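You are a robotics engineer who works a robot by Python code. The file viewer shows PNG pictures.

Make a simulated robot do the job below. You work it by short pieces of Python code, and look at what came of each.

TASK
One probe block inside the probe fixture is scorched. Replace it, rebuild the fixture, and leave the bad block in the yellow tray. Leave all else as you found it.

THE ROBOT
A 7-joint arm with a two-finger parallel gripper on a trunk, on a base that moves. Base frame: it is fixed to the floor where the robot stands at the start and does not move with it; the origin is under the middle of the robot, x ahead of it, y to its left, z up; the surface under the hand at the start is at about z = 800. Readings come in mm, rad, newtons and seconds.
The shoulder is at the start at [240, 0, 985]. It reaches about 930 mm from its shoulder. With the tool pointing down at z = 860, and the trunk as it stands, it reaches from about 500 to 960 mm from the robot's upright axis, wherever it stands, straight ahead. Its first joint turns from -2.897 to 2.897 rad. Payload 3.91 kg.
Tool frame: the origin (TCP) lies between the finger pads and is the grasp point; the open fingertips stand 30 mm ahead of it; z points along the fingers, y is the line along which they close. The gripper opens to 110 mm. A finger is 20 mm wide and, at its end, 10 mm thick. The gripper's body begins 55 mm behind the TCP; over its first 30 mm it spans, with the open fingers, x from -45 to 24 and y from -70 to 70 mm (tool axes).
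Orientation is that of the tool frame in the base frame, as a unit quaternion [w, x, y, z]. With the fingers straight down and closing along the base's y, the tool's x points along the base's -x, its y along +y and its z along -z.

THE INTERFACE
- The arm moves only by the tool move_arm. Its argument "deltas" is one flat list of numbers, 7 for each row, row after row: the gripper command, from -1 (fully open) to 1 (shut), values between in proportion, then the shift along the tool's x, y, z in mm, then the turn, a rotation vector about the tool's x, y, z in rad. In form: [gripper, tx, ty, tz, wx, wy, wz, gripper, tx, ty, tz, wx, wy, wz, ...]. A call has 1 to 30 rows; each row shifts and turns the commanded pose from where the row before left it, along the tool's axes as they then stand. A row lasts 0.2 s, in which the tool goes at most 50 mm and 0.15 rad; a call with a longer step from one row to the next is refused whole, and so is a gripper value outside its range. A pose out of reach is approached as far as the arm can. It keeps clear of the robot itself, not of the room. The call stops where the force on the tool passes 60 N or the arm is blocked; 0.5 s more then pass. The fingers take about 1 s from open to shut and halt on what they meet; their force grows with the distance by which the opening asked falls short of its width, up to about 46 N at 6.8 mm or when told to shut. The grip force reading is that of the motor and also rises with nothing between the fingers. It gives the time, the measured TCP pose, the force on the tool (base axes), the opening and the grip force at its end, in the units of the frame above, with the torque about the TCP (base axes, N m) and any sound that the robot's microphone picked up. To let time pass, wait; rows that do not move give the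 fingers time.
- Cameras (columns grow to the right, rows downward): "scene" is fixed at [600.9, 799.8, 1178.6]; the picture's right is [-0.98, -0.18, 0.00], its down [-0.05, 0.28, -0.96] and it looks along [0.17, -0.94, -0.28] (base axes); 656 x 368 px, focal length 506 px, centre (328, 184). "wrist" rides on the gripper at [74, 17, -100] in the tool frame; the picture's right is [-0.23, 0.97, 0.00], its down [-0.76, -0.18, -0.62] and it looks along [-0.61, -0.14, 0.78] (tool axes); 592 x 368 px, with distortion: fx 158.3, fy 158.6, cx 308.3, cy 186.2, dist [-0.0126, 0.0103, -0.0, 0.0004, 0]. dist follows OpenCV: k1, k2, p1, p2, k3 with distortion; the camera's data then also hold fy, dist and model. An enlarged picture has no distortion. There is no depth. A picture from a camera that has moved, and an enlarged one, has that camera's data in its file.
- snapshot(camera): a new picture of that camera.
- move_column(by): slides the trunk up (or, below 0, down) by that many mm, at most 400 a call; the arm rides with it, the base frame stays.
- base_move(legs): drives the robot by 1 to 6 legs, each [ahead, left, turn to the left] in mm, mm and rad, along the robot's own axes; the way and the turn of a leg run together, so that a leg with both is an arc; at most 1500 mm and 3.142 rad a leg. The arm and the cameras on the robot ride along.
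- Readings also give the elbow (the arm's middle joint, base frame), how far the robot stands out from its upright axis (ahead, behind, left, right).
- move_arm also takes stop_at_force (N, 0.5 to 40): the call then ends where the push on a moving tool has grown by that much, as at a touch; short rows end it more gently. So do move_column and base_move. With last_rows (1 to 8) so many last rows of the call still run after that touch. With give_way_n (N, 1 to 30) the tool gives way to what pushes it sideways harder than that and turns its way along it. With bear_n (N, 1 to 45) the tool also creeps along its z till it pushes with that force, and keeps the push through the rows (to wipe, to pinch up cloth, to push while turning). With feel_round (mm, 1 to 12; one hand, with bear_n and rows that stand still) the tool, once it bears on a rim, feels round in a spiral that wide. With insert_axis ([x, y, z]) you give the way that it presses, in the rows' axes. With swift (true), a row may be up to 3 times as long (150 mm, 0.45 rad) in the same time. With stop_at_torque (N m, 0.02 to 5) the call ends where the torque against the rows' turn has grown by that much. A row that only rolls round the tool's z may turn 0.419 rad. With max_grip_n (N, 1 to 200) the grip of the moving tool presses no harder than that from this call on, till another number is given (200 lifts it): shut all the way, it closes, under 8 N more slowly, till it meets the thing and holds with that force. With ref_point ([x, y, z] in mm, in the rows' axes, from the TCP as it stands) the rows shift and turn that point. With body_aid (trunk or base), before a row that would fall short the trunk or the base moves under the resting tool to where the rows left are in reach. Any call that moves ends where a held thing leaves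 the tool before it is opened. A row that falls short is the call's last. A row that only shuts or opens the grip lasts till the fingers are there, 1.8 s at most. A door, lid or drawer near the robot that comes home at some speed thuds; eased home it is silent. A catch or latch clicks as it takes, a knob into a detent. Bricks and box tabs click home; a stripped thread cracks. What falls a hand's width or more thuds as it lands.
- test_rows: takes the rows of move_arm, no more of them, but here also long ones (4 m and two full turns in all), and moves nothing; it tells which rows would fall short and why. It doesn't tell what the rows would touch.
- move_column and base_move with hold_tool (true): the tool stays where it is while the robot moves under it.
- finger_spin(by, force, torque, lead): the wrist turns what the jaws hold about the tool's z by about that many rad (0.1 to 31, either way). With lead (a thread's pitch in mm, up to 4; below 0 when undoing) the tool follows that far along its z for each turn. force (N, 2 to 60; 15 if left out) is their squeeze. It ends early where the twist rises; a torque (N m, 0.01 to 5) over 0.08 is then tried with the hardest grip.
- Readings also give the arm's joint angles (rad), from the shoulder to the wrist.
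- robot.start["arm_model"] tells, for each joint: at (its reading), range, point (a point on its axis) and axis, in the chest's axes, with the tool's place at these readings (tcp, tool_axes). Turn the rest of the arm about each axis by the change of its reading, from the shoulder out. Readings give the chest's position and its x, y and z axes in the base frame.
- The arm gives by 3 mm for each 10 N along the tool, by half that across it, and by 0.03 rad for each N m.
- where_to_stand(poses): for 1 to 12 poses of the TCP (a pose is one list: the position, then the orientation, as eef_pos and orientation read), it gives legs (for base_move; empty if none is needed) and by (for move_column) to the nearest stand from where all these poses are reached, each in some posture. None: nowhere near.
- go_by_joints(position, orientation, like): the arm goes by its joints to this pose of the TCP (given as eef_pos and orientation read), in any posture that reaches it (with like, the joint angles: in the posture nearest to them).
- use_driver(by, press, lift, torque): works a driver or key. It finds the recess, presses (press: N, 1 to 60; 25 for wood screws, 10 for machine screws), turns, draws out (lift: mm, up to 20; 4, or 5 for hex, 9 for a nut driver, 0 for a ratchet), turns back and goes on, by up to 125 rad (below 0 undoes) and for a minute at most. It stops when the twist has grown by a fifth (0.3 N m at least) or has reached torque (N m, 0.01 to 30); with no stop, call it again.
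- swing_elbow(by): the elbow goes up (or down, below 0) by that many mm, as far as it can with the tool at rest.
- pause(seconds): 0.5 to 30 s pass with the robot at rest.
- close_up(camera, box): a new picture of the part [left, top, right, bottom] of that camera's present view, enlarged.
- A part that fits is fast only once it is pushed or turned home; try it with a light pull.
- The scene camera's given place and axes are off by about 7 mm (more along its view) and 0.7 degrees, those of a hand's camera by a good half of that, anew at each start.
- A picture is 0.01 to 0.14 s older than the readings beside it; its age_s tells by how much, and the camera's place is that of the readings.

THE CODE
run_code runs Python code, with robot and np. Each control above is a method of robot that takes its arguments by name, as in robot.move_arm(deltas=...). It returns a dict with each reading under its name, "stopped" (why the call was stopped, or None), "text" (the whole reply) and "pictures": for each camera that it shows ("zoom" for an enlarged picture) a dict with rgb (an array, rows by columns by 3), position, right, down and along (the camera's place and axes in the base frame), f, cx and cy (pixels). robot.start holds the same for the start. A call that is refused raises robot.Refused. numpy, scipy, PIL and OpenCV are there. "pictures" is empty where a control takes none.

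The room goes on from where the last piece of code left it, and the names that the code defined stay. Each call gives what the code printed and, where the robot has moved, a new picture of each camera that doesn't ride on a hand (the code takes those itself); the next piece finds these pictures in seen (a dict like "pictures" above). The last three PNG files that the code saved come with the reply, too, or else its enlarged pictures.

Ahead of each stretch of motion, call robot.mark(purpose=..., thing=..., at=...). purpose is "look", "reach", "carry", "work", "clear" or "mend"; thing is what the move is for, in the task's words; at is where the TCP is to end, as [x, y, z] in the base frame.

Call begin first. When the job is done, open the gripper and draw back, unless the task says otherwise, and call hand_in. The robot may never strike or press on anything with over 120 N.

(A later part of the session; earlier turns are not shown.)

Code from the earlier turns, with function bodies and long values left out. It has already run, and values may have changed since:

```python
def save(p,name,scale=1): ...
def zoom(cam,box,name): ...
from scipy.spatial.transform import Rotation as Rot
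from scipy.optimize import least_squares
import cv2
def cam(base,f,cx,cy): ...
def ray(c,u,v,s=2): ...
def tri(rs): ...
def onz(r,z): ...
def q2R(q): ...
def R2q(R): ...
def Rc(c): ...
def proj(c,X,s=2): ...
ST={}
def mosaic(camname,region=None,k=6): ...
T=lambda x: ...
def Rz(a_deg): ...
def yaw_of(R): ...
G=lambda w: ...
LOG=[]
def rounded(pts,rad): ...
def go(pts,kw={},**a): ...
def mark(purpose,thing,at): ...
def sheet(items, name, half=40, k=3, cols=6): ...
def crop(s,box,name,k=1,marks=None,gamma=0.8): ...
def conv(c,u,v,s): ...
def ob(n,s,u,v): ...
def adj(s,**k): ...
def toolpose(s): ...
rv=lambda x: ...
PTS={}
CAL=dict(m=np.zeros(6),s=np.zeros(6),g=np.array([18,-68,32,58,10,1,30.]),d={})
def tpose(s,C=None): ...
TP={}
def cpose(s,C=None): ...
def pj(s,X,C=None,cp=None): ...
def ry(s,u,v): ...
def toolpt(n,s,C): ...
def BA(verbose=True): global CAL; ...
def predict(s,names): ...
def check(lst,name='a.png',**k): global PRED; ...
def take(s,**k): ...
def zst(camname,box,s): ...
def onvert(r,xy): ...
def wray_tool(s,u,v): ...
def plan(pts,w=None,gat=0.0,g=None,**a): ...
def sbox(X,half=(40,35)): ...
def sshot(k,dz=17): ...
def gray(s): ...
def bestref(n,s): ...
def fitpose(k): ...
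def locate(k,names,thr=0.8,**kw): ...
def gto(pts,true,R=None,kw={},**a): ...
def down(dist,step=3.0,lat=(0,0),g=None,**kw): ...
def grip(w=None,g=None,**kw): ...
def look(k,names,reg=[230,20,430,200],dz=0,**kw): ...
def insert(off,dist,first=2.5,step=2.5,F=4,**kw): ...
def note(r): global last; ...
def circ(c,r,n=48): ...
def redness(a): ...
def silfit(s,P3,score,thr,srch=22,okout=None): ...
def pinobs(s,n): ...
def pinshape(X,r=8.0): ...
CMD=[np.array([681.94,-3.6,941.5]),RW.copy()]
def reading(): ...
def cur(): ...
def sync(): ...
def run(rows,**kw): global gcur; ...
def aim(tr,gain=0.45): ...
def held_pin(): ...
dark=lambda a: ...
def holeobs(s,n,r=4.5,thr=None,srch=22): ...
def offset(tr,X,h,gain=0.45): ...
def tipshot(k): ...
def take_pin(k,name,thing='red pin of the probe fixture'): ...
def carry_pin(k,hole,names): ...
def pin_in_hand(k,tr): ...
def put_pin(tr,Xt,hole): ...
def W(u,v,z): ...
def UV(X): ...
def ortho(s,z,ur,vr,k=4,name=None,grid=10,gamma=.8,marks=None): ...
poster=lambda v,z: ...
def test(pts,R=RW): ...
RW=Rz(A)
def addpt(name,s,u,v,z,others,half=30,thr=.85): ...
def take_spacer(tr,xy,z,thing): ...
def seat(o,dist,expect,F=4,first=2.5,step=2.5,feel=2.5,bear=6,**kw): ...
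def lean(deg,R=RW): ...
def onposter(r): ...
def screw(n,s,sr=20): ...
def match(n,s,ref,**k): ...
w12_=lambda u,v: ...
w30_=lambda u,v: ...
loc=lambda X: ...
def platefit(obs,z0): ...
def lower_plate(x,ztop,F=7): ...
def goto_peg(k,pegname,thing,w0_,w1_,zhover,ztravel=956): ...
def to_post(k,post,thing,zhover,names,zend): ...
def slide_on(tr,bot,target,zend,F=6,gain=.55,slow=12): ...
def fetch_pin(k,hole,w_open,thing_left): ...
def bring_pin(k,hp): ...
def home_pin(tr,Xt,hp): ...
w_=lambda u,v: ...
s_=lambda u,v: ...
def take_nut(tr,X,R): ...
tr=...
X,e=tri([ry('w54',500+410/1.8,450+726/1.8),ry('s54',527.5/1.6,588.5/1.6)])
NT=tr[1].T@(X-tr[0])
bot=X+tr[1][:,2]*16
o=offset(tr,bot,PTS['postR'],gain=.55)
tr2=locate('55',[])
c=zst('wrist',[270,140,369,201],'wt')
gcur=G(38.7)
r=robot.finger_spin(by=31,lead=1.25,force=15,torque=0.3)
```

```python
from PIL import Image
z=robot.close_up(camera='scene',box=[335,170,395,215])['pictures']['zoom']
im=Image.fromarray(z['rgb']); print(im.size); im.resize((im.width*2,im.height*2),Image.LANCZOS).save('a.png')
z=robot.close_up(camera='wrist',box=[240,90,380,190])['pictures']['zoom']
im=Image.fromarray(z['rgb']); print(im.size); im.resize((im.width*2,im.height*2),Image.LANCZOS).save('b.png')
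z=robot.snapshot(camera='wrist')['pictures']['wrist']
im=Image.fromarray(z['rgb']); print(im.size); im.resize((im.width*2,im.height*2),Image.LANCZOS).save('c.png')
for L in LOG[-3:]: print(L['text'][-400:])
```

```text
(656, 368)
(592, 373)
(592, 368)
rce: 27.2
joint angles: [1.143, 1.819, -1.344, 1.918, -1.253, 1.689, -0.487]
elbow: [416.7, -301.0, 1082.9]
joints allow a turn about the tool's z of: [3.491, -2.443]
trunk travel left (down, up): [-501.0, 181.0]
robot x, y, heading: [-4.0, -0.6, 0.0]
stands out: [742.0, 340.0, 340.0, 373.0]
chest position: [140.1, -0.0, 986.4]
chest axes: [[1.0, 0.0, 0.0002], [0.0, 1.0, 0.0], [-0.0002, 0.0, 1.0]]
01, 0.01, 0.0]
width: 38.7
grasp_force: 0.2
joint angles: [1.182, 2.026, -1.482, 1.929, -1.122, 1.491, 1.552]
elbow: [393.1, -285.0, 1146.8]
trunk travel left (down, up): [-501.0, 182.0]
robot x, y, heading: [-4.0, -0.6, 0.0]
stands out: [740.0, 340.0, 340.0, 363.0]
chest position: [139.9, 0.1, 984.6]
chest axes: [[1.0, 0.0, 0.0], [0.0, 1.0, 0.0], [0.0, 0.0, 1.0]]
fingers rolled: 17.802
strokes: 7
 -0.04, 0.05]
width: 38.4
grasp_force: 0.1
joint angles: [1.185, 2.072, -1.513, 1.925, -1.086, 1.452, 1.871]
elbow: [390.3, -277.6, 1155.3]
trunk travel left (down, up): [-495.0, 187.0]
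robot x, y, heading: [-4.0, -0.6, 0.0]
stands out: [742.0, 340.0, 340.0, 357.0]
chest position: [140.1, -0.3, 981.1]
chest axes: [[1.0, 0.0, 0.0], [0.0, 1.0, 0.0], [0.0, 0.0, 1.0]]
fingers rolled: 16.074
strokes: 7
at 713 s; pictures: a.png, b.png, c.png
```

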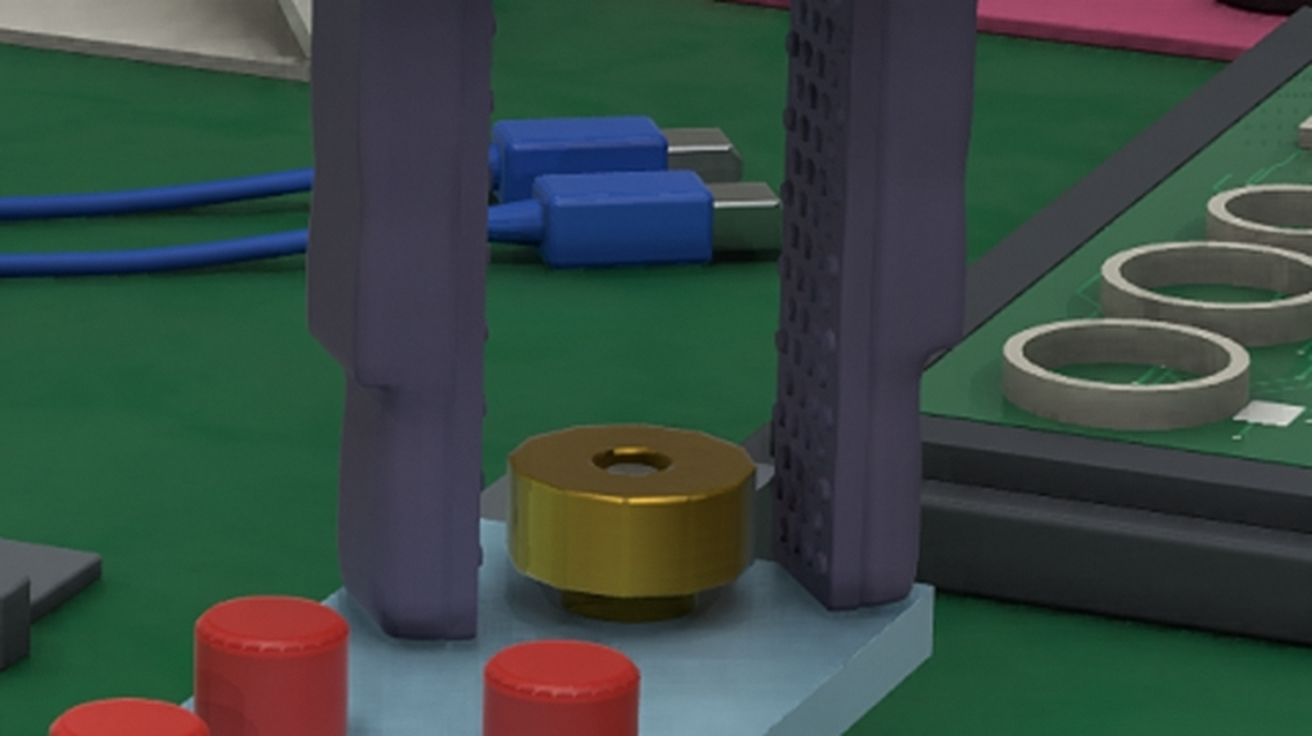

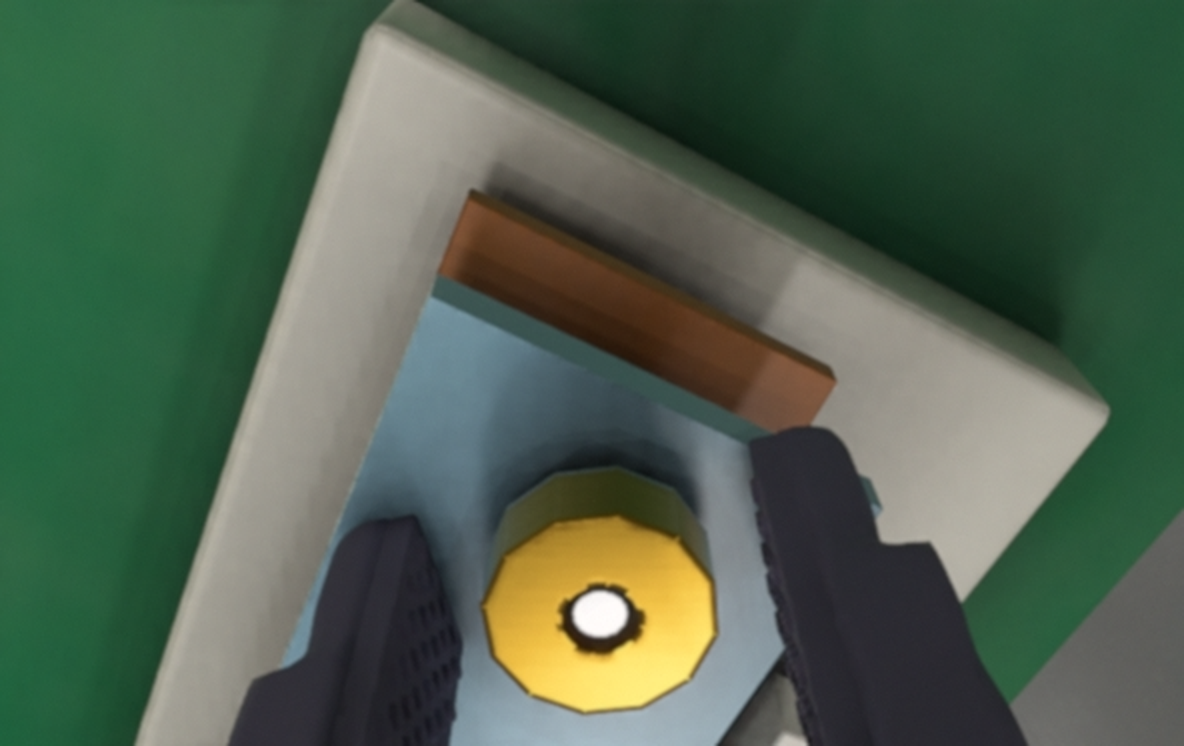

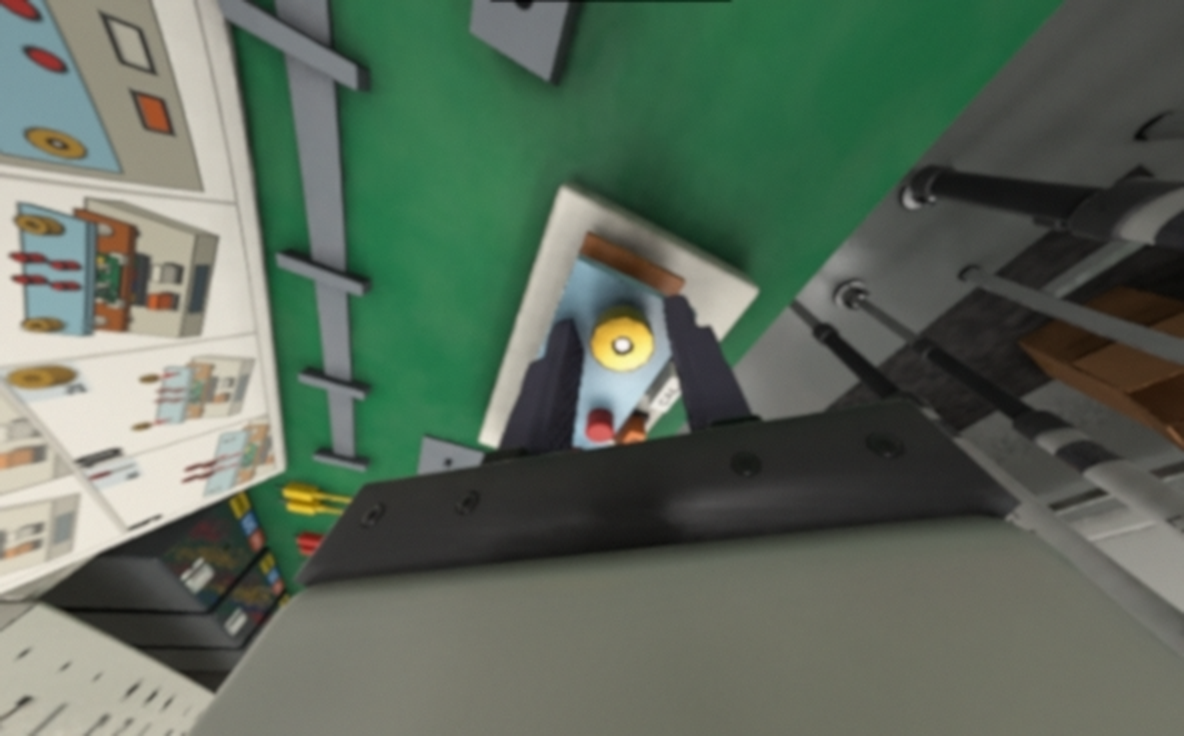

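```python
for i,L in enumerate(LOG):
    if 'fingers rolled' in L:
        print(i,'prev',LOG[i-1]['t'],LOG[i-1]['eef_pos'],'%.1f'%yaw_of(q2R(LOG[i-1]['orientation'])),LOG[i-1]['width'])
        print('  ',{k:L[k] for k in L if k in('t','eef_pos','stopped','fingers rolled','strokes','width','grasp_force','ft_torque','ft_force')}, '%.1f'%yaw_of(q2R(L['orientation'])))
        print('   keys',[k for k in L if k not in LOG[0]])
print(list(ST.keys()))
s=ST['s0']; print(s['rgb'].shape,s['f'],s['cx'],s['cy'])
# same view at the start
k=s['f']/506
l,t=(365-40.1-328)*k+s['cx'],(170-184)*k+s['cy']
box=[int(round(l)),int(round(t)),int(round(l+80.2*k)),int(round(t+45*k))]
crop('s0',box,'a.png',k=1312/(box[2]-box[0]),gamma=1)
```

```text
4 prev 5.8 [680.1, -63.9, 925.5] -14.9 48.4
   {'stopped': None, 't': 43.2, 'eef_pos': [680.1, -64.4, 926.5], 'ft_force': [-0.1, -1.0, 1.6], 'ft_torque': [0.01, -0.01, 0.0], 'width': 41.2, 'grasp_force': 0.1, 'fingers rolled': -6.283, 'strokes': 4} -15.2
   keys ['mean force', 'fingers rolled', 'strokes']
5 prev 43.2 [680.1, -64.4, 926.5] -15.2 41.2
   {'stopped': None, 't': 104.6, 'eef_pos': [680.8, -64.4, 930.6], 'ft_force': [-0.1, 0.3, -0.5], 'ft_torque': [0.0, 0.0, 0.02], 'width': 41.2, 'grasp_force': 0.1, 'fingers rolled': -14.661, 'strokes': 6} 105.7
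   keys ['mean force', 'fingers rolled', 'strokes']
6 prev 104.6 [680.8, -64.4, 930.6] 105.7 41.2
   {'stopped': 'it has come off its thread and is still held', 't': 174.2, 'eef_pos': [681.0, -63.3, 936.6], 'ft_force': [-0.1, -0.4, -0.2], 'ft_torque': [0.03, 0.01, 0.02], 'width': 26.0, 'grasp_force': 12.0, 'fingers rolled': -11.781, 'strokes': 6} 0.2
   keys ['fingers rolled', 'strokes']
14 prev 184.8 [726.1, 101.1, 928.1] -14.9 38.2
   {'stopped': None, 't': 246.1, 'eef_pos': [725.8, 101.4, 929.4], 'ft_force': [-0.4, -0.3, -0.1], 'ft_torque': [0.0, 0.0, 0.02], 'width': 41.1, 'grasp_force': 0.1, 'fingers rolled': -15.01, 'strokes': 6} 125.6
   keys ['mean force', 'fingers rolled', 'strokes']
15 prev 246.1 [725.8, 101.4, 929.4] 125.6 41.1
   {'stopped': 'it has come off its thread and is still held', 't': 302.3, 'eef_pos': [725.3, 98.5, 938.1], 'ft_force': [-0.6, -0.3, -0.5], 'ft_torque': [0.01, -0.05, -0.01], 'width': 24.4, 'grasp_force': 12.6, 'fingers rolled': -12.566, 'strokes': 5} 126.1
   keys ['fingers rolled', 'strokes']
151 prev 575.8 [682.4, -62.7, 931.4] -14.8 24.4
   {'stopped': None, 't': 638.0, 'eef_pos': [680.0, -64.5, 926.9], 'ft_force': [-1.1, 0.5, 0.2], 'ft_torque': [-0.01, 0.01, 0.0], 'width': 38.7, 'grasp_force': 0.2, 'fingers rolled': 17.802, 'strokes': 7} -136.0
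   keys ['mean force', 'fingers rolled', 'strokes']
152 prev 638.0 [680.0, -64.5, 926.9] -136.0 38.7
   {'stopped': None, 't': 712.4, 'eef_pos': [681.9, -64.1, 923.7], 'ft_force': [0.0, -0.5, 1.3], 'ft_torque': [0.02, -0.04, 0.05], 'width': 38.4, 'grasp_force': 0.1, 'fingers rolled': 16.074, 'strokes': 7} -155.5
   keys ['mean force', 'fingers rolled', 'strokes']
['w0', 's0', 'w1', 's1', 'w2', 's2', 's3', 's4', 'wt', 'w5', 's5', 'w6', 's6', 'w7', 's7', 'st', 'w8', 's8', 'w9', 's9', 'w10', 's10', 'w11', 's11', 'w12', 's12', 'w13', 's13', 'w14', 's14', 'w15', 's15', 'w16', 's16', 'w17', 's17', 'w18', 's18', 'sp', 'w19', 's19', 'w20', 's20', 'w21', 's21', 'w22', 's22', 'w23', 's23', 's23b', 'w24', 's24', 'w25', 's25', 'w26', 's26', 's26b', 'w27', 's27', 'w28', 's28', 'w29', 's29', 'w30', 's30', 's30b', 'w31', 's31', 'w32', 's32', 'w33', 's33', 'w34', 's34', 'w35', 's35', 's35b', 'w36', 's36', 'w37', 's37', 'w38', 's38', 's38b', 'w39', 's39', 'w40', 's40', 'w41', 's41', 'w42', 's42', 'w43', 's43', 'w44', 's44', 'w45', 's45', 'w46', 's46', 'w47', 's47', 'w48', 's48', 'w49', 's49', 'w50', 's50', 'w51', 's51', 'w52', 's52', 'w53', 's53', 's53b', 'w54', 's54', 's55']
(1428, 2520, 3) 3036 1368 324
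at 713 s; pictures: a.png
```

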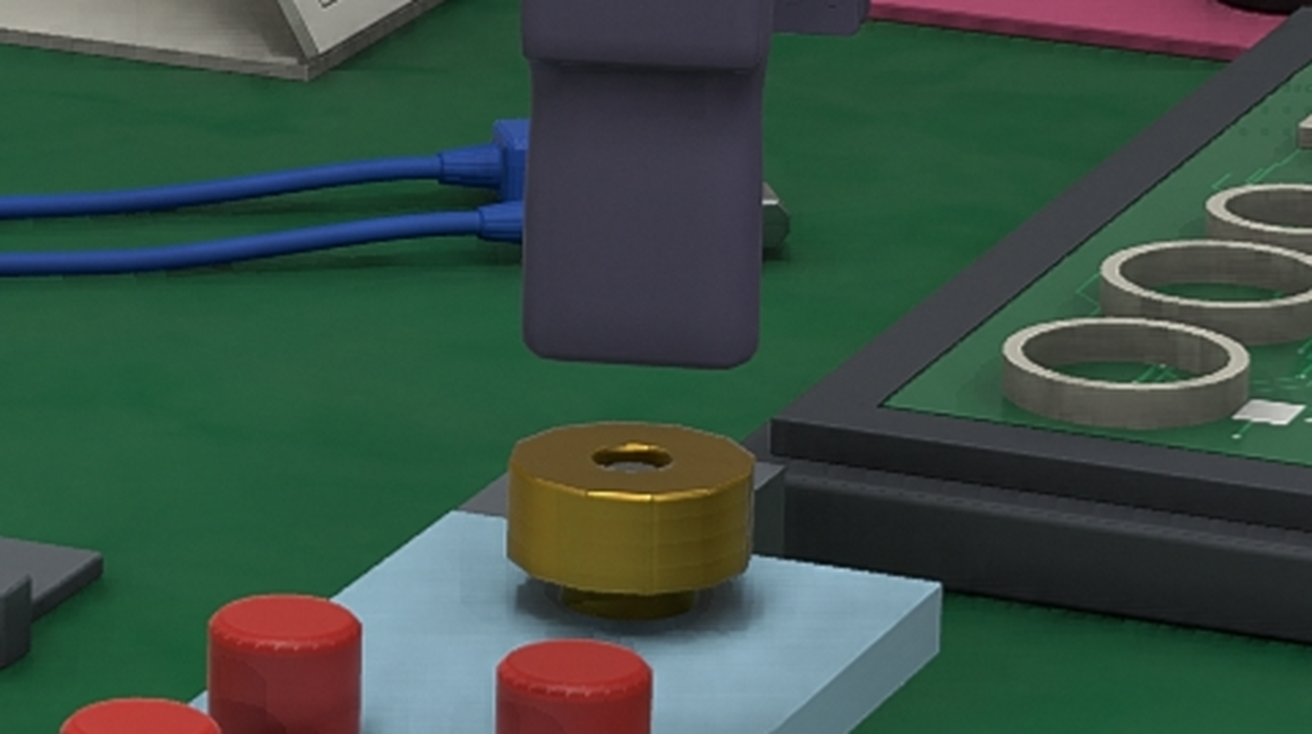

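```python
ST['w56']=mosaic('wrist',[190,30,450,220]); sshot('56',-10)
crop('w56',[580,700,880,980],'a.png',k=3)
print(CMD)
```

```text
[array([681.9, -64.1, 923.7]), array([[ 0.41, -0.91,  0.  ],
       [-0.91, -0.41, -0.  ],
       [ 0.  , -0.  , -1.  ]])]
at 713 s; pictures: a.png
```

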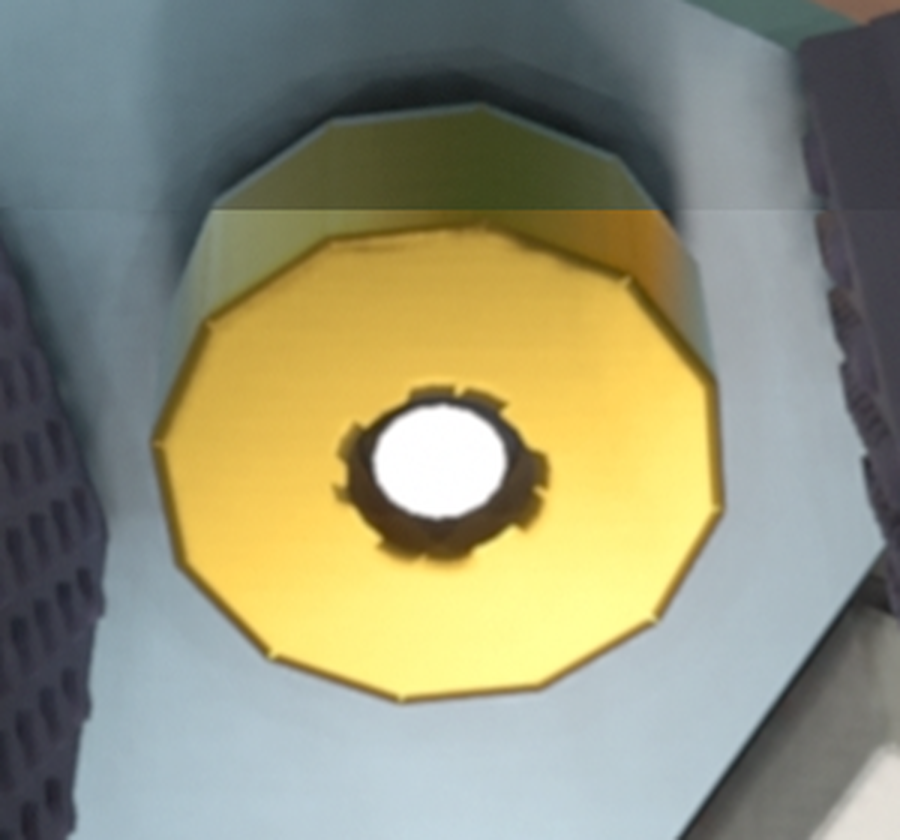

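```python
TP['w56']=toolpose('w56'); TP['s56']=toolpose('s56'); CAL['d'].pop('56',None)
cs=[(155,444),(207,322),(330,237),(486,224),(629,278),(715,382),(723,511),(657,622),(540,689),(401,701),(271,657),(177,563)]
P=np.array([onz(ry('w56',580+u/3,700+v/3),909.3) for u,v in cs]); c=P.mean(0); d=P-c
ang=np.degrees(np.arctan2(d[:,1],d[:,0])); print(c,np.linalg.norm(d,axis=1)); print(ang%30)
p,R=cur(); print('tool y dir',np.degrees(np.arctan2(R[1,1],R[0,1]))%30, 'yaw',yaw_of(R), 'nut in tool',R.T@(c-p))
```

```text
[681.76 -63.8  909.3 ] [13.24 13.29 13.37 13.19 13.23 13.33 13.31 13.35 13.32 13.23 13.21 13.35]
[3.29 3.01 2.71 3.   2.84 3.45 2.79 2.56 2.9  3.07 3.01 2.38]
tool y dir 24.49518249968301 yaw -155.504817500317 nut in tool [-0.39  0.01 14.4 ]
at 713 s; pictures: none, as the robot has not moved
```

```python
mark('work','right nut of the probe fixture',[681.7,-63.8,926.2])
p,R=cur(); Rn=Rz(-132.1); w_=Rot.from_matrix(R.T@Rn).as_rotvec(); T=np.array([681.7,-63.8,926.2])
rows=[];pp,Rp=p,R
for f in (0.25,0.6,0.9,1.0):
    pk=p+(T-p)*min(1,f*1.7); Rk=R@rv(w_*f); rows.append([gcur,*(Rp.T@(pk-pp)),*Rot.from_matrix(Rp.T@Rk).as_rotvec()]); pp,Rp=pk,Rk
r=run(rows+[[1,0,0,0,0,0,0]],max_grip_n=35); print(r['ft_torque'])
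r=run([[1,0,0,0.004,0,0,0.02]]*30,stop_at_torque=0.2); print(r['ft_torque']); print(r['text'])
z=robot.close_up(camera='scene',box=[335,170,395,215])['pictures']['zoom']; save(z,'a.png',2)
z=robot.close_up(camera='wrist',box=[260,120,360,200])['pictures']['zoom']; save(z,'b.png',2)
```

```text
t 715.1 p [681.2, -64.4, 925.7] yaw -132.09 tilt [ 0. -0.] F [-0.8, 0.0, -0.3] w 25.9 gf 31.6 stop None 
[-0.06, -0.1, 0.0]
t 716.0 p [681.3, -64.5, 925.7] yaw -133.07 tilt [-0.15 -0.06] F [-0.5, -1.0, 0.0] w 25.9 gf 30.9 stop stopped in row 3: the torque grew by the amount asked; the commanded pose is now the measured one 
[0.1, -0.11, -0.18]
t: 716.0
eef_pos: [681.3, -64.5, 925.7]
orientation: [0.001, 0.93, -0.367, -0.001]
ft_force: [-0.5, -1.0, 0.0]
ft_torque: [0.1, -0.11, -0.18]
width: 25.9
grasp_force: 30.9
joint angles: [1.162, 1.908, -1.401, 1.918, -1.197, 1.611, 1.543]
elbow: [406.4, -294.9, 1106.9]
joints allow a turn about the tool's z of: [1.571, -4.538]
trunk travel left (down, up): [-495.0, 187.0]
robot x, y, heading: [-4.0, -0.6, 0.0]
stands out: [745.0, 340.0, 340.0, 371.0]
chest position: [140.1, -0.3, 980.8]
chest axes: [[1.0, 0.0, 0.0], [0.0, 1.0, 0.0], [0.0, 0.0, 1.0]]
stopped in row 3: the torque grew by the amount asked; the commanded pose is now the measured one
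at 716 s; pictures: scene, a.png, b.png
```

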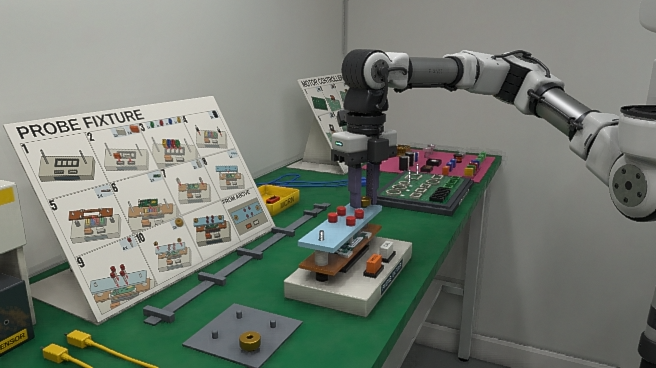

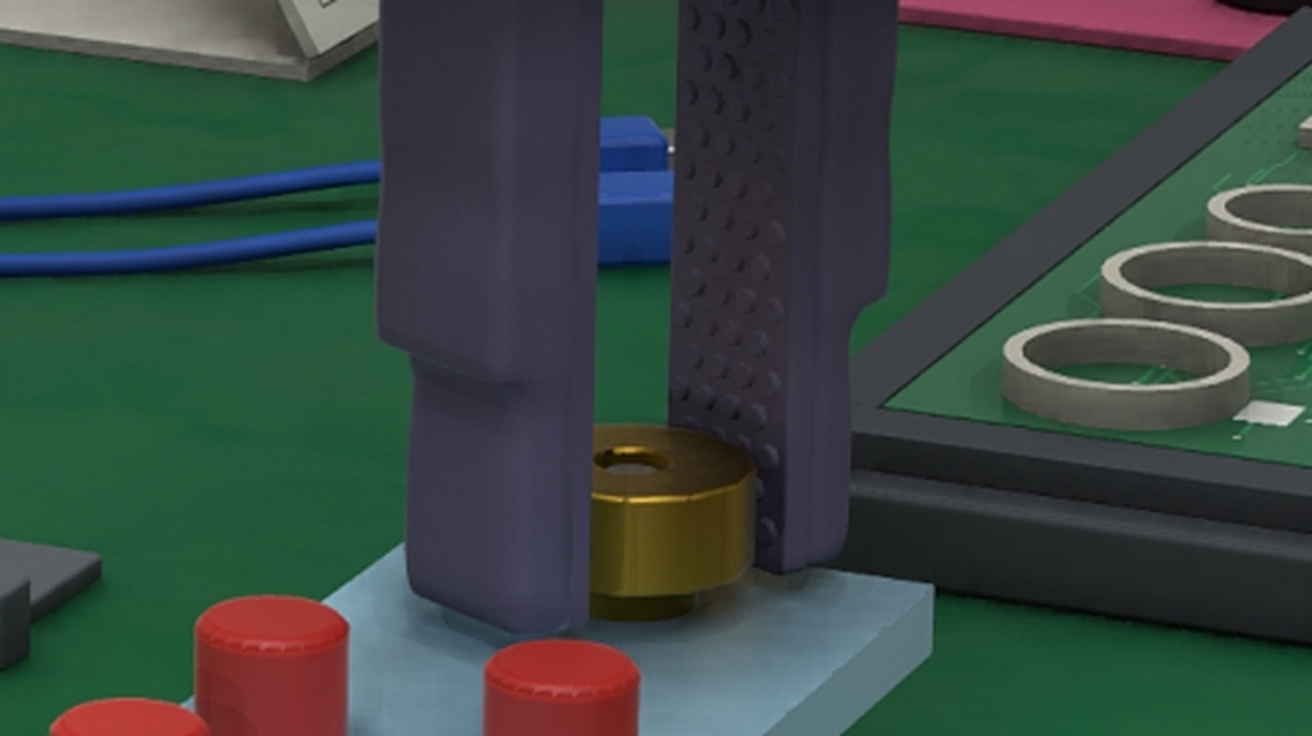

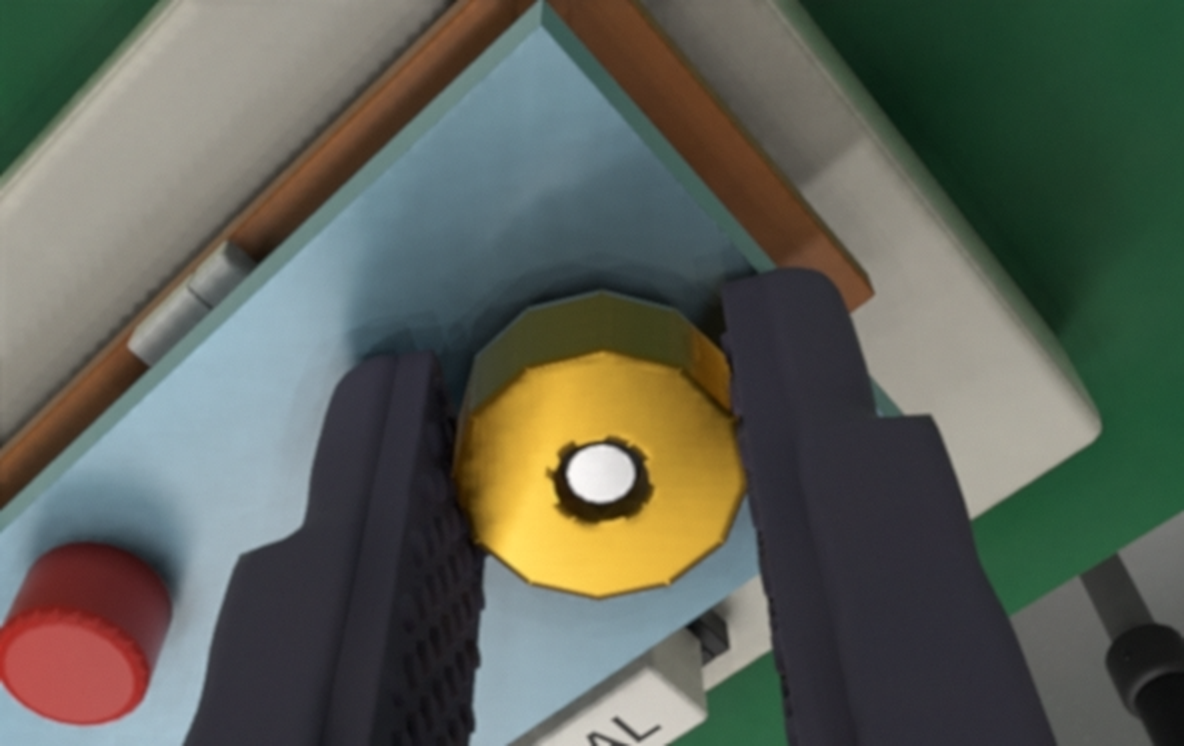

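```python
mark('clear','right nut of the probe fixture',[681.3,-64.4,950])
grip(38)
X=np.array(PTS['pegFL']); print(X)
p,R=cur()
mark('reach','left nut of the probe fixture',[X[0],X[1],837.2])
rows=plan([[p[0],p[1],975],[X[0],X[1],960],[X[0],X[1],856]],R=RW,rad=[28,70],v0=(18,70),v1=(12,60),rspan=(0.06,0.85)); print(len(rows))
run(rows)
ST['w57']=mosaic('wrist',[170,20,450,220]); sshot('57',0); tr=locate('57',['pegplBL','pegplFL','pegBR','pegBL','pegplBR'],thr=.85)
crop('w57',[500,450,1150,1050],'a.png',k=1.6); save(ST['s57'],'b.png',1.5)
```

```text
t 716.9 p [681.3, -64.5, 925.7] yaw -133.07 tilt [-0.15 -0.06] F [-0.4, -0.4, -0.7] w 38.1 gf 0.1 stop None {'mean force': [0.17, -0.11, 0.33]}
[786.73 254.4  813.63]
22
t 721.5 p [786.3, 254.5, 856.0] yaw -14.70 tilt [0. 0.] F [-0.7, 0.5, -0.3] w 38.1 gf 0.0 stop None 
not matched [('pegBR', 0.73)]
fit 57 d [-0.3  -0.55 -0.22  0.39  1.92 -0.4 ] sd [0.09 0.14 0.16] res {'T_s2': 1.3, 'T_s3': 0.2, 'pegplBL': 0.1, 'pegplFL': 0.5, 'pegBL': 1.1, 'pegplBR': 0.4}
 true [786.   253.95 855.78] yaw -14.65 tilt [-0.03  0.13]
at 722 s; pictures: scene, a.png, b.png
```

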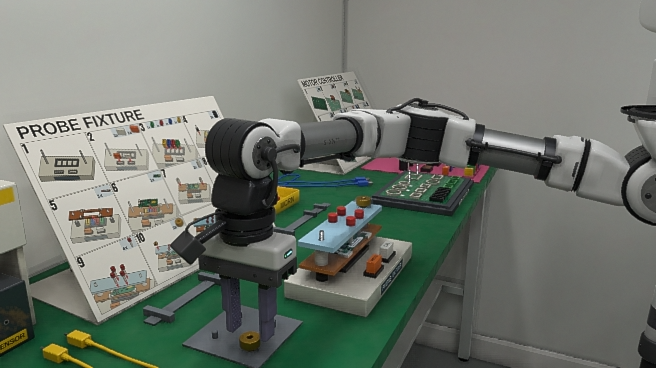

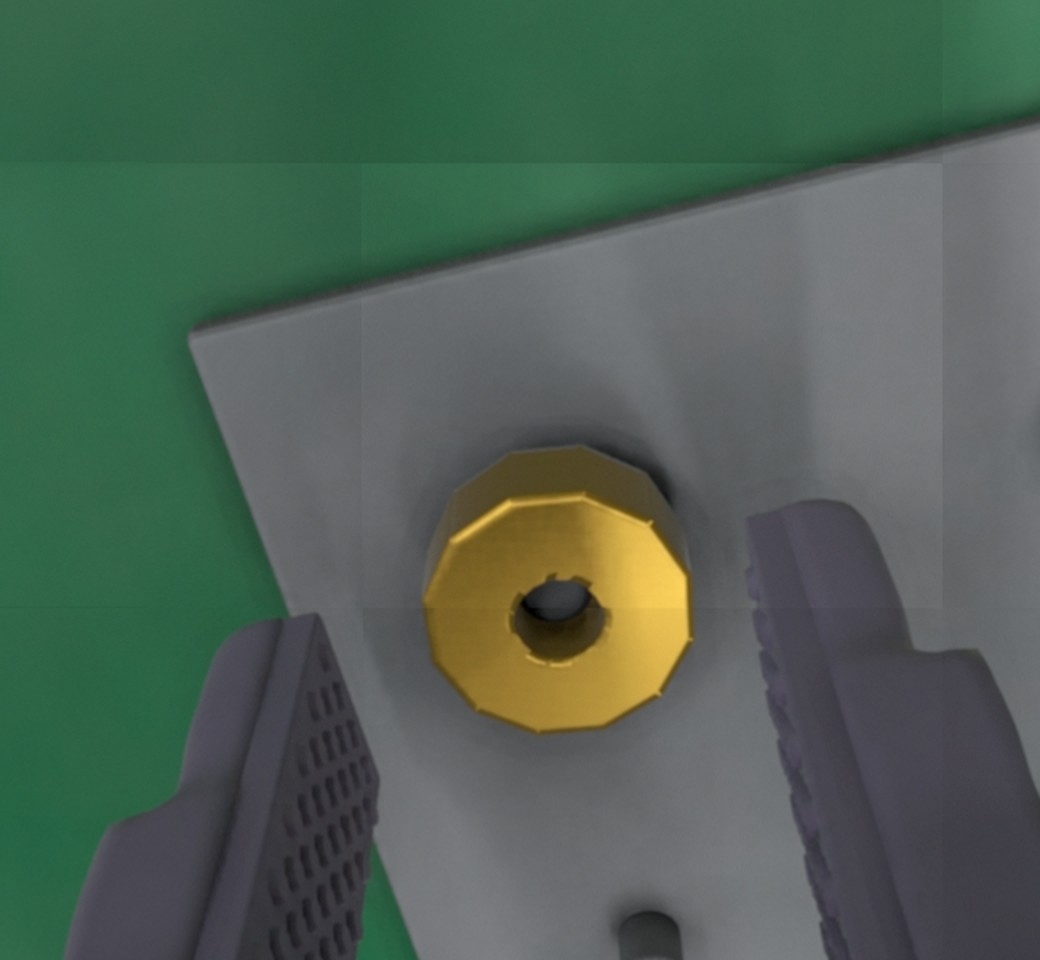

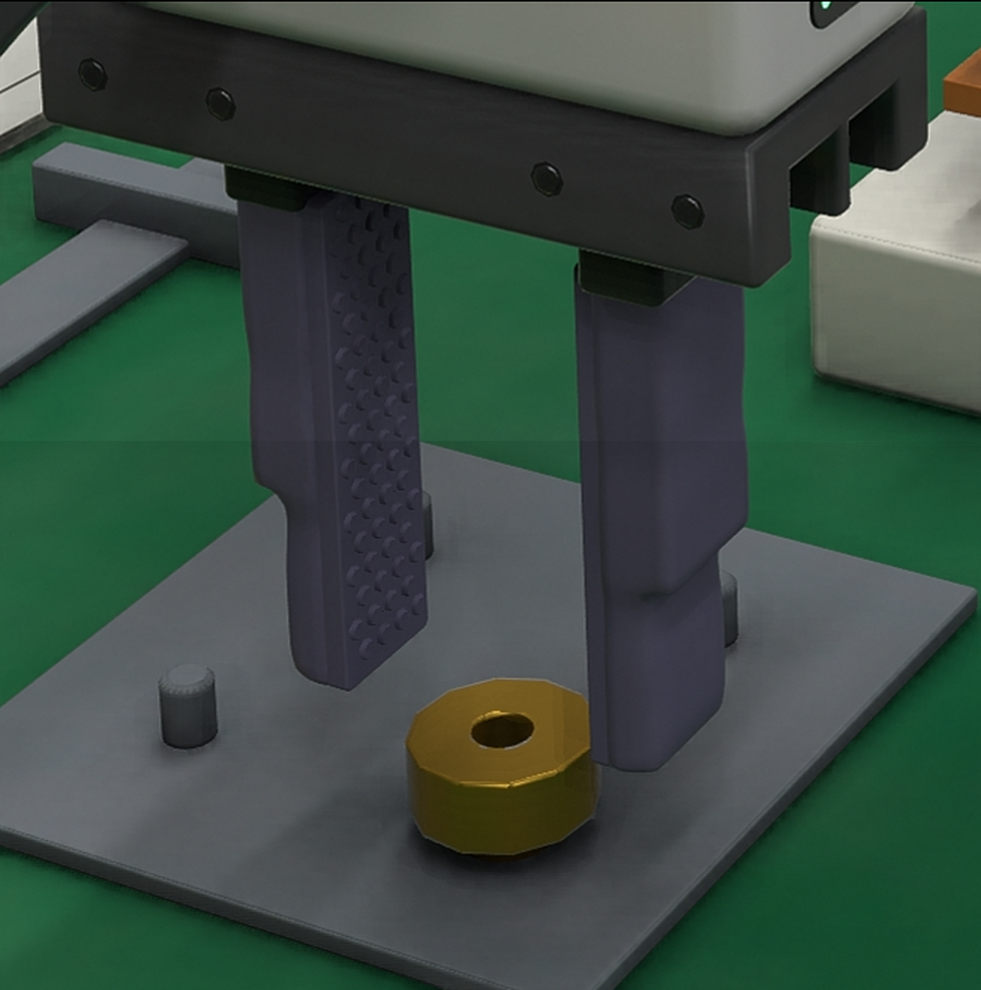

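```python
cs=[(424,603),(451,541),(511,495),(586,491),(652,521),(689,573),(694,639),(662,695),(606,728),(538,734),(477,711),(434,664)]
P=np.array([onz(ry('w57',500+u/1.6,450+v/1.6),819.6) for u,v in cs]); c=P.mean(0); d=P-c
ang=np.degrees(np.arctan2(d[:,1],d[:,0])); print(c,np.linalg.norm(d,axis=1)); print(ang%30, 'flat yaw',(np.mean((ang+15)%30))-30)
uv=pj('w57',c); print(tri([ry('w57',*uv),ry('s57',502.5/1.5,730/1.5)]))
```

```text
[786.97 254.   819.6 ] [13.35 13.32 13.75 13.5  13.35 13.23 13.36 13.44 13.38 13.38 13.37 13.46]
[24.03 23.16 21.83 22.4  22.62 24.1  22.67 22.42 23.07 22.67 23.17 23.43] flat yaw -22.0376251555312
(array([787.12, 254.21, 819.84]), [0.12, 0.12])
at 722 s; pictures: none, as the robot has not moved
```

```python
X=np.array([787.0,254.1,819.7]); take_nut(tr,X,Rz(-22))
tr=to_post('58','postL','left nut of the probe fixture',947.5,['baseFL','bar2a','bar2b','pegplFR','pegplBR'],933)
crop('w58',[500,450,1050,1000],'a.png',k=1.8); save(ST['s58'],'b.png',1.6)
```

```text
e [-0.73 -0.44 -0.22]
t 722.5 p [787.4, 253.0, 835.8] yaw -21.92 tilt [-0.06  0.09] F [0.0, 0.3, -0.3] w 38.1 gf 0.2 stop None 
t 723.8 p [787.4, 253.0, 835.8] yaw -21.92 tilt [-0.06  0.09] F [0.2, 0.0, 0.2] w 24.5 gf 27.1 stop None {'mean force': [-0.02, 0.04, 0.16]}
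t 726.5 p [724.3, 100.1, 945.9] yaw -14.95 tilt [-0.09 -0.07] F [-0.5, 0.3, -0.3] w 24.5 gf 27.2 stop None 
not matched [('pegplBR', None)]
fit 58 d [-0.87  0.6   1.02  1.22  0.66 -1.22] sd [0.12 0.24 0.15] res {'T_s2': 0.1, 'T_s3': 0.1, 'baseFL': 0.7, 'bar2a': 0.7, 'bar2b': 0.6, 'pegplFR': 0.9}
 true [723.43 100.7  946.92] yaw -14.99 tilt [-0.05  0.15]
at 727 s; pictures: scene, a.png, b.png
```

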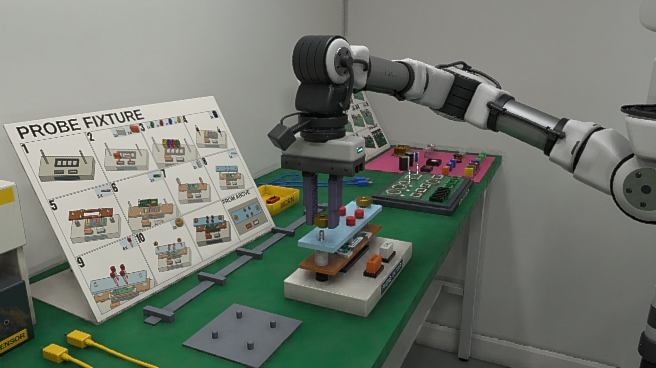

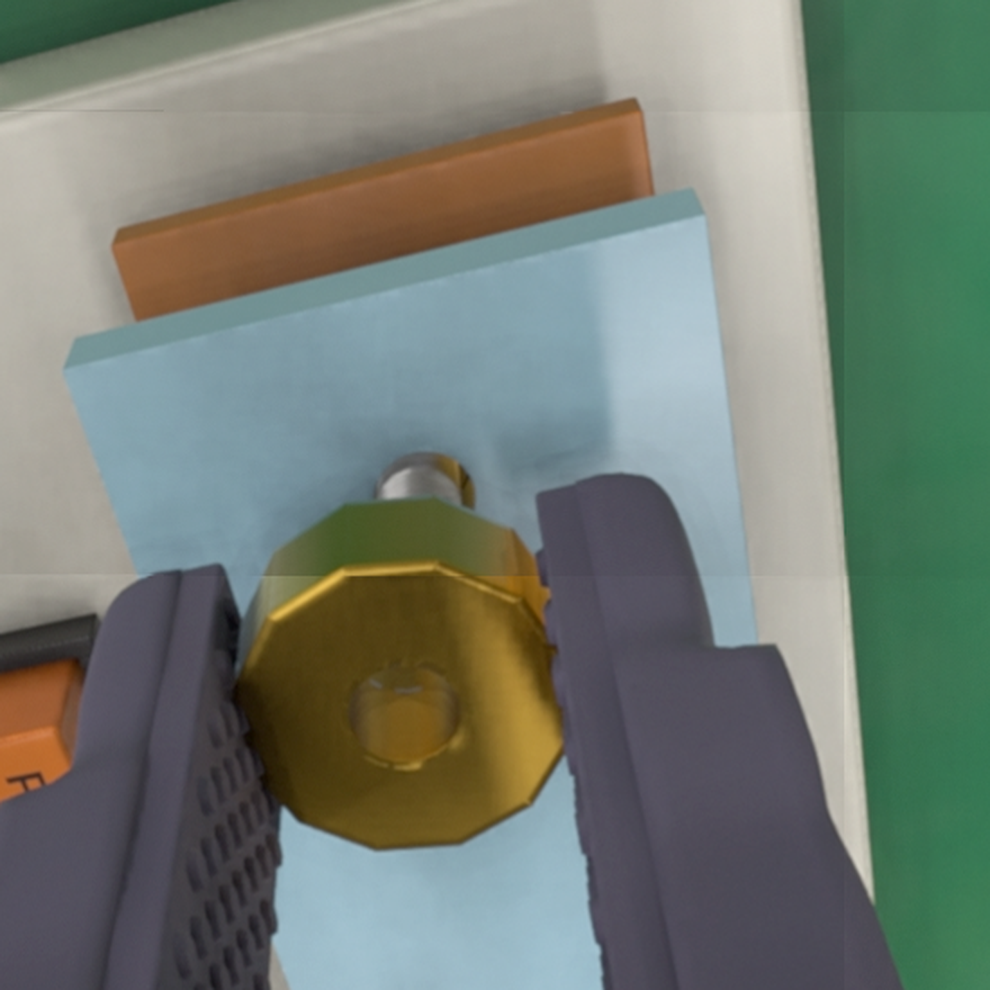

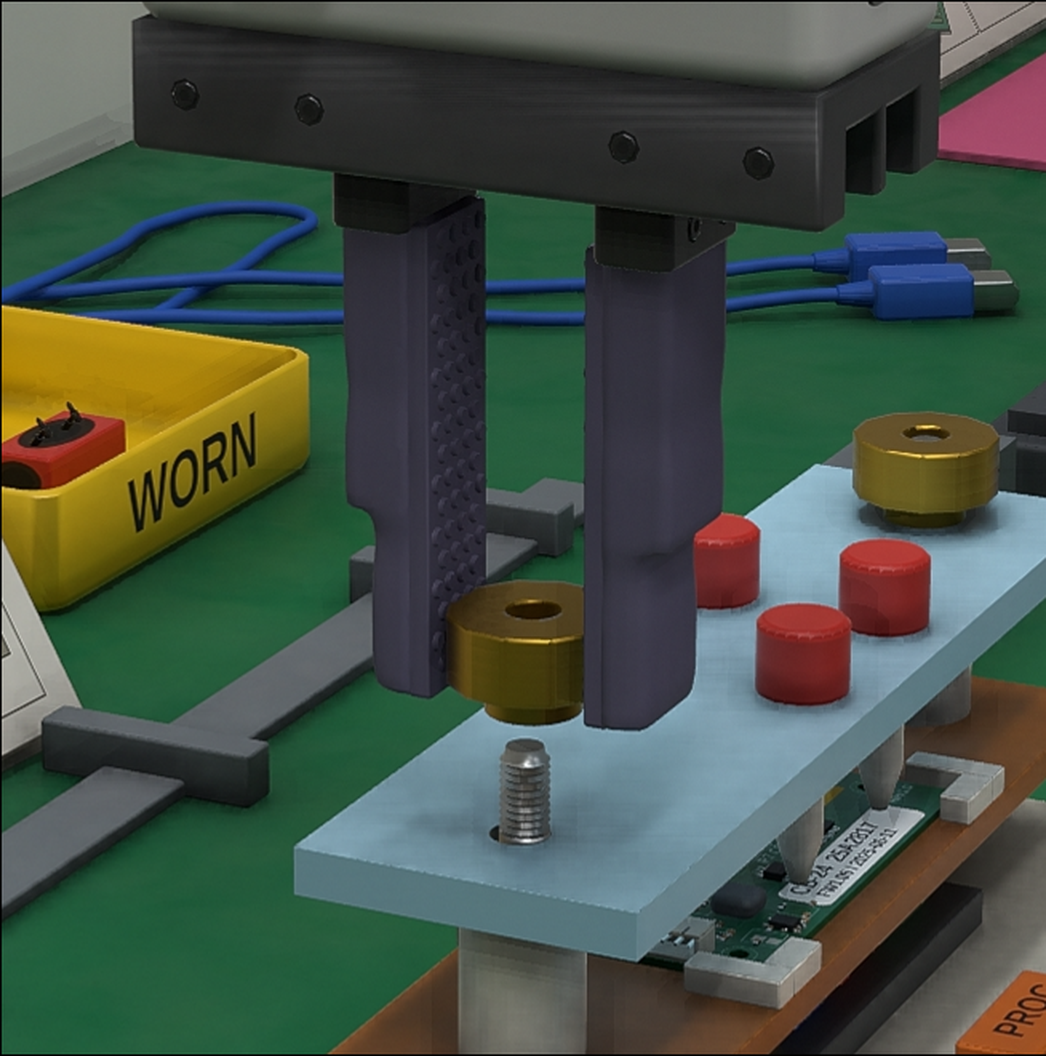

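```python
cs=[(238,692),(271,615),(343,565),(437,562),(520,597),(563,665),(567,741),(531,806),(460,845),(374,849),(292,819),(243,762)]
vis=[0,1,2,3,4,8,9,10,7]
X0,e=tri([ry('w58',500+404/1.8,450+714/1.8),ry('s58',533/1.6,609/1.6)]); print(X0,e)
P=np.array([onz(ry('w58',500+u/1.8,450+v/1.8),X0[2]-0.2) for u,v in cs])[vis]
sol=least_squares(lambda x:np.linalg.norm(P[:,:2]-x[:2],axis=1)-x[2],[*X0[:2],13.3]); print(sol.x,sol.fun)
print('post',PTS['postL'],pj('s58',PTS['postL'])*1.6, 'seen (525,746)')
print('nut in tool',tr[1].T@(X0-tr[0]))
print(pj('s58',X0+tr[1][:,2]*16)*1.6)
```

```text
[723.53 101.37 930.85] [0.07, 0.07]
[723.5  101.09  13.39] [-0.31 -0.    0.35 -0.06 -0.14  0.06 -0.08  0.18  0.  ]
post [724.93 100.67 908.22] [525.01 745.69] seen (525,746)
nut in tool [ 0.63 -0.04 16.06]
[533.2  707.51]
at 727 s; pictures: none, as the robot has not moved
```

```python
X=np.array([723.52,101.2,930.85]); bot=X+tr[1][:,2]*16; print(bot)
o=offset(tr,bot,PTS['postL'],gain=.55)
r=insert(o,bot[2]-897.5,first=3,step=1.8,F=4)
ST['w59']=mosaic('wrist',[190,30,450,220]); sshot('59',-5); tr=locate('59',['baseFL','bar2a','bar2b','pegplFR'],thr=.85)
print('nut bottom',tr[0]+tr[1]@np.array([0.5,-0.04,32.06]))
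save(ST['s59'],'b.png',1.6)
```

```text
[723.51 101.24 914.85]
 e [-1.5   0.03 -0.58] seen [ 1.42 -0.57 -6.63] shift [ 0.74 -0.56]
t 728.8 p [725.7, 100.2, 931.9] yaw -14.54 tilt [0.09 0.07] F [0.3, -0.1, 1.8] w 24.5 gf 27.0 stop None 
fit 59 d [-0.86 -0.12 -0.84 -1.15 -0.6  -1.88] sd [0.12 0.21 0.15] res {'T_s2': 0.4, 'T_s3': 0.4, 'baseFL': 0.7, 'bar2a': 1.4, 'bar2b': 0.4, 'pegplFR': 1.0}
 true [724.84 100.08 931.06] yaw -14.60 tilt [0.06 0.06]
nut bottom [724.97 100.61 899.  ]
at 729 s; pictures: scene, b.png
```

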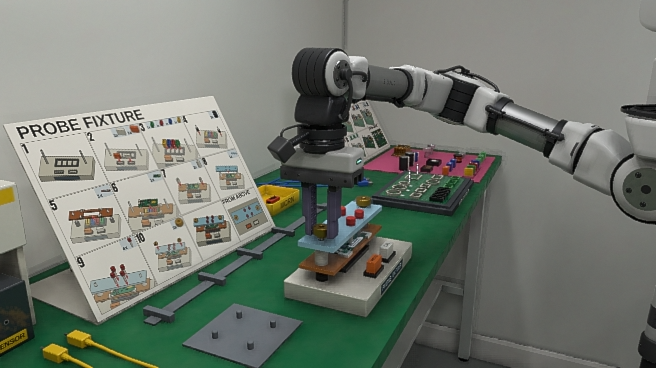

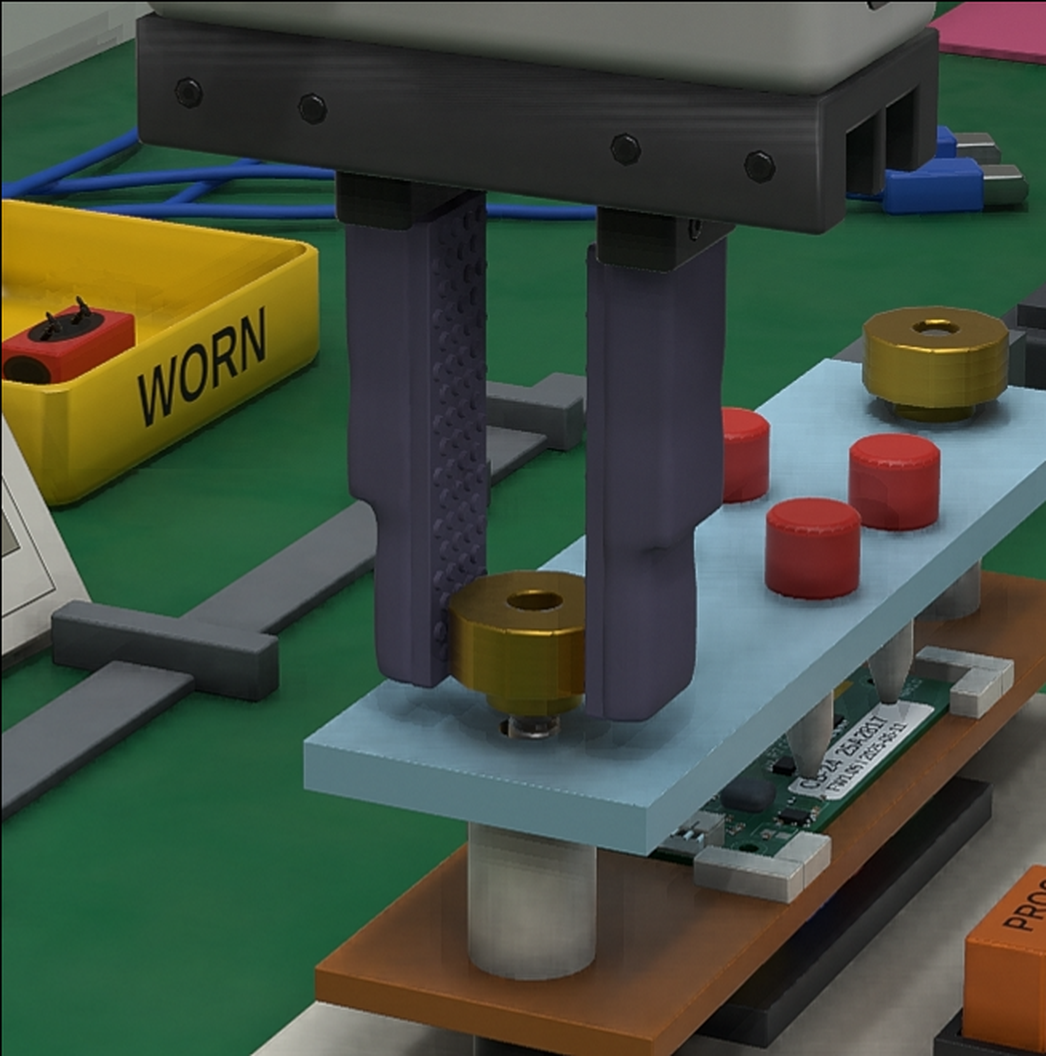

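```python
mark('work','left nut of the probe fixture',[725.0,100.6,926.5])
r=robot.finger_spin(by=27,lead=1.25,force=15,torque=0.3); note(r); sync(); gcur=G(r['width'])
box=[300,205,345,245]
z=robot.close_up(camera='scene',box=box)['pictures']['zoom']; save(z,'a.png',2)
s=ST['s0']; k=s['f']/506; kk=z['f']/506
l,t=(-z['cx']/kk)*k+s['cx'],(-z['cy']/kk)*k+s['cy']
M=np.array([[2*kk/k,0,-l*2*kk/k+(2*kk/k-1)/2],[0,2*kk/k,-t*2*kk/k+(2*kk/k-1)/2]])
Image.fromarray(cv2.warpAffine(s['rgb'],M,(1312,736),flags=cv2.INTER_CUBIC)).save('b.png'); print('px/mm',2*z['f']/760)
```

```text
t 789.5 p [725.6, 99.7, 926.7] yaw 174.73 tilt [0.43 0.55] F [-0.3, 0.0, -0.2] w 38.4 gf 0.0 stop None {'mean force': [0.37, -0.06, 0.07], 'fingers rolled': 18.675, 'strokes': 7}
px/mm 12.239210526315789
at 790 s; pictures: scene, a.png, b.png
```

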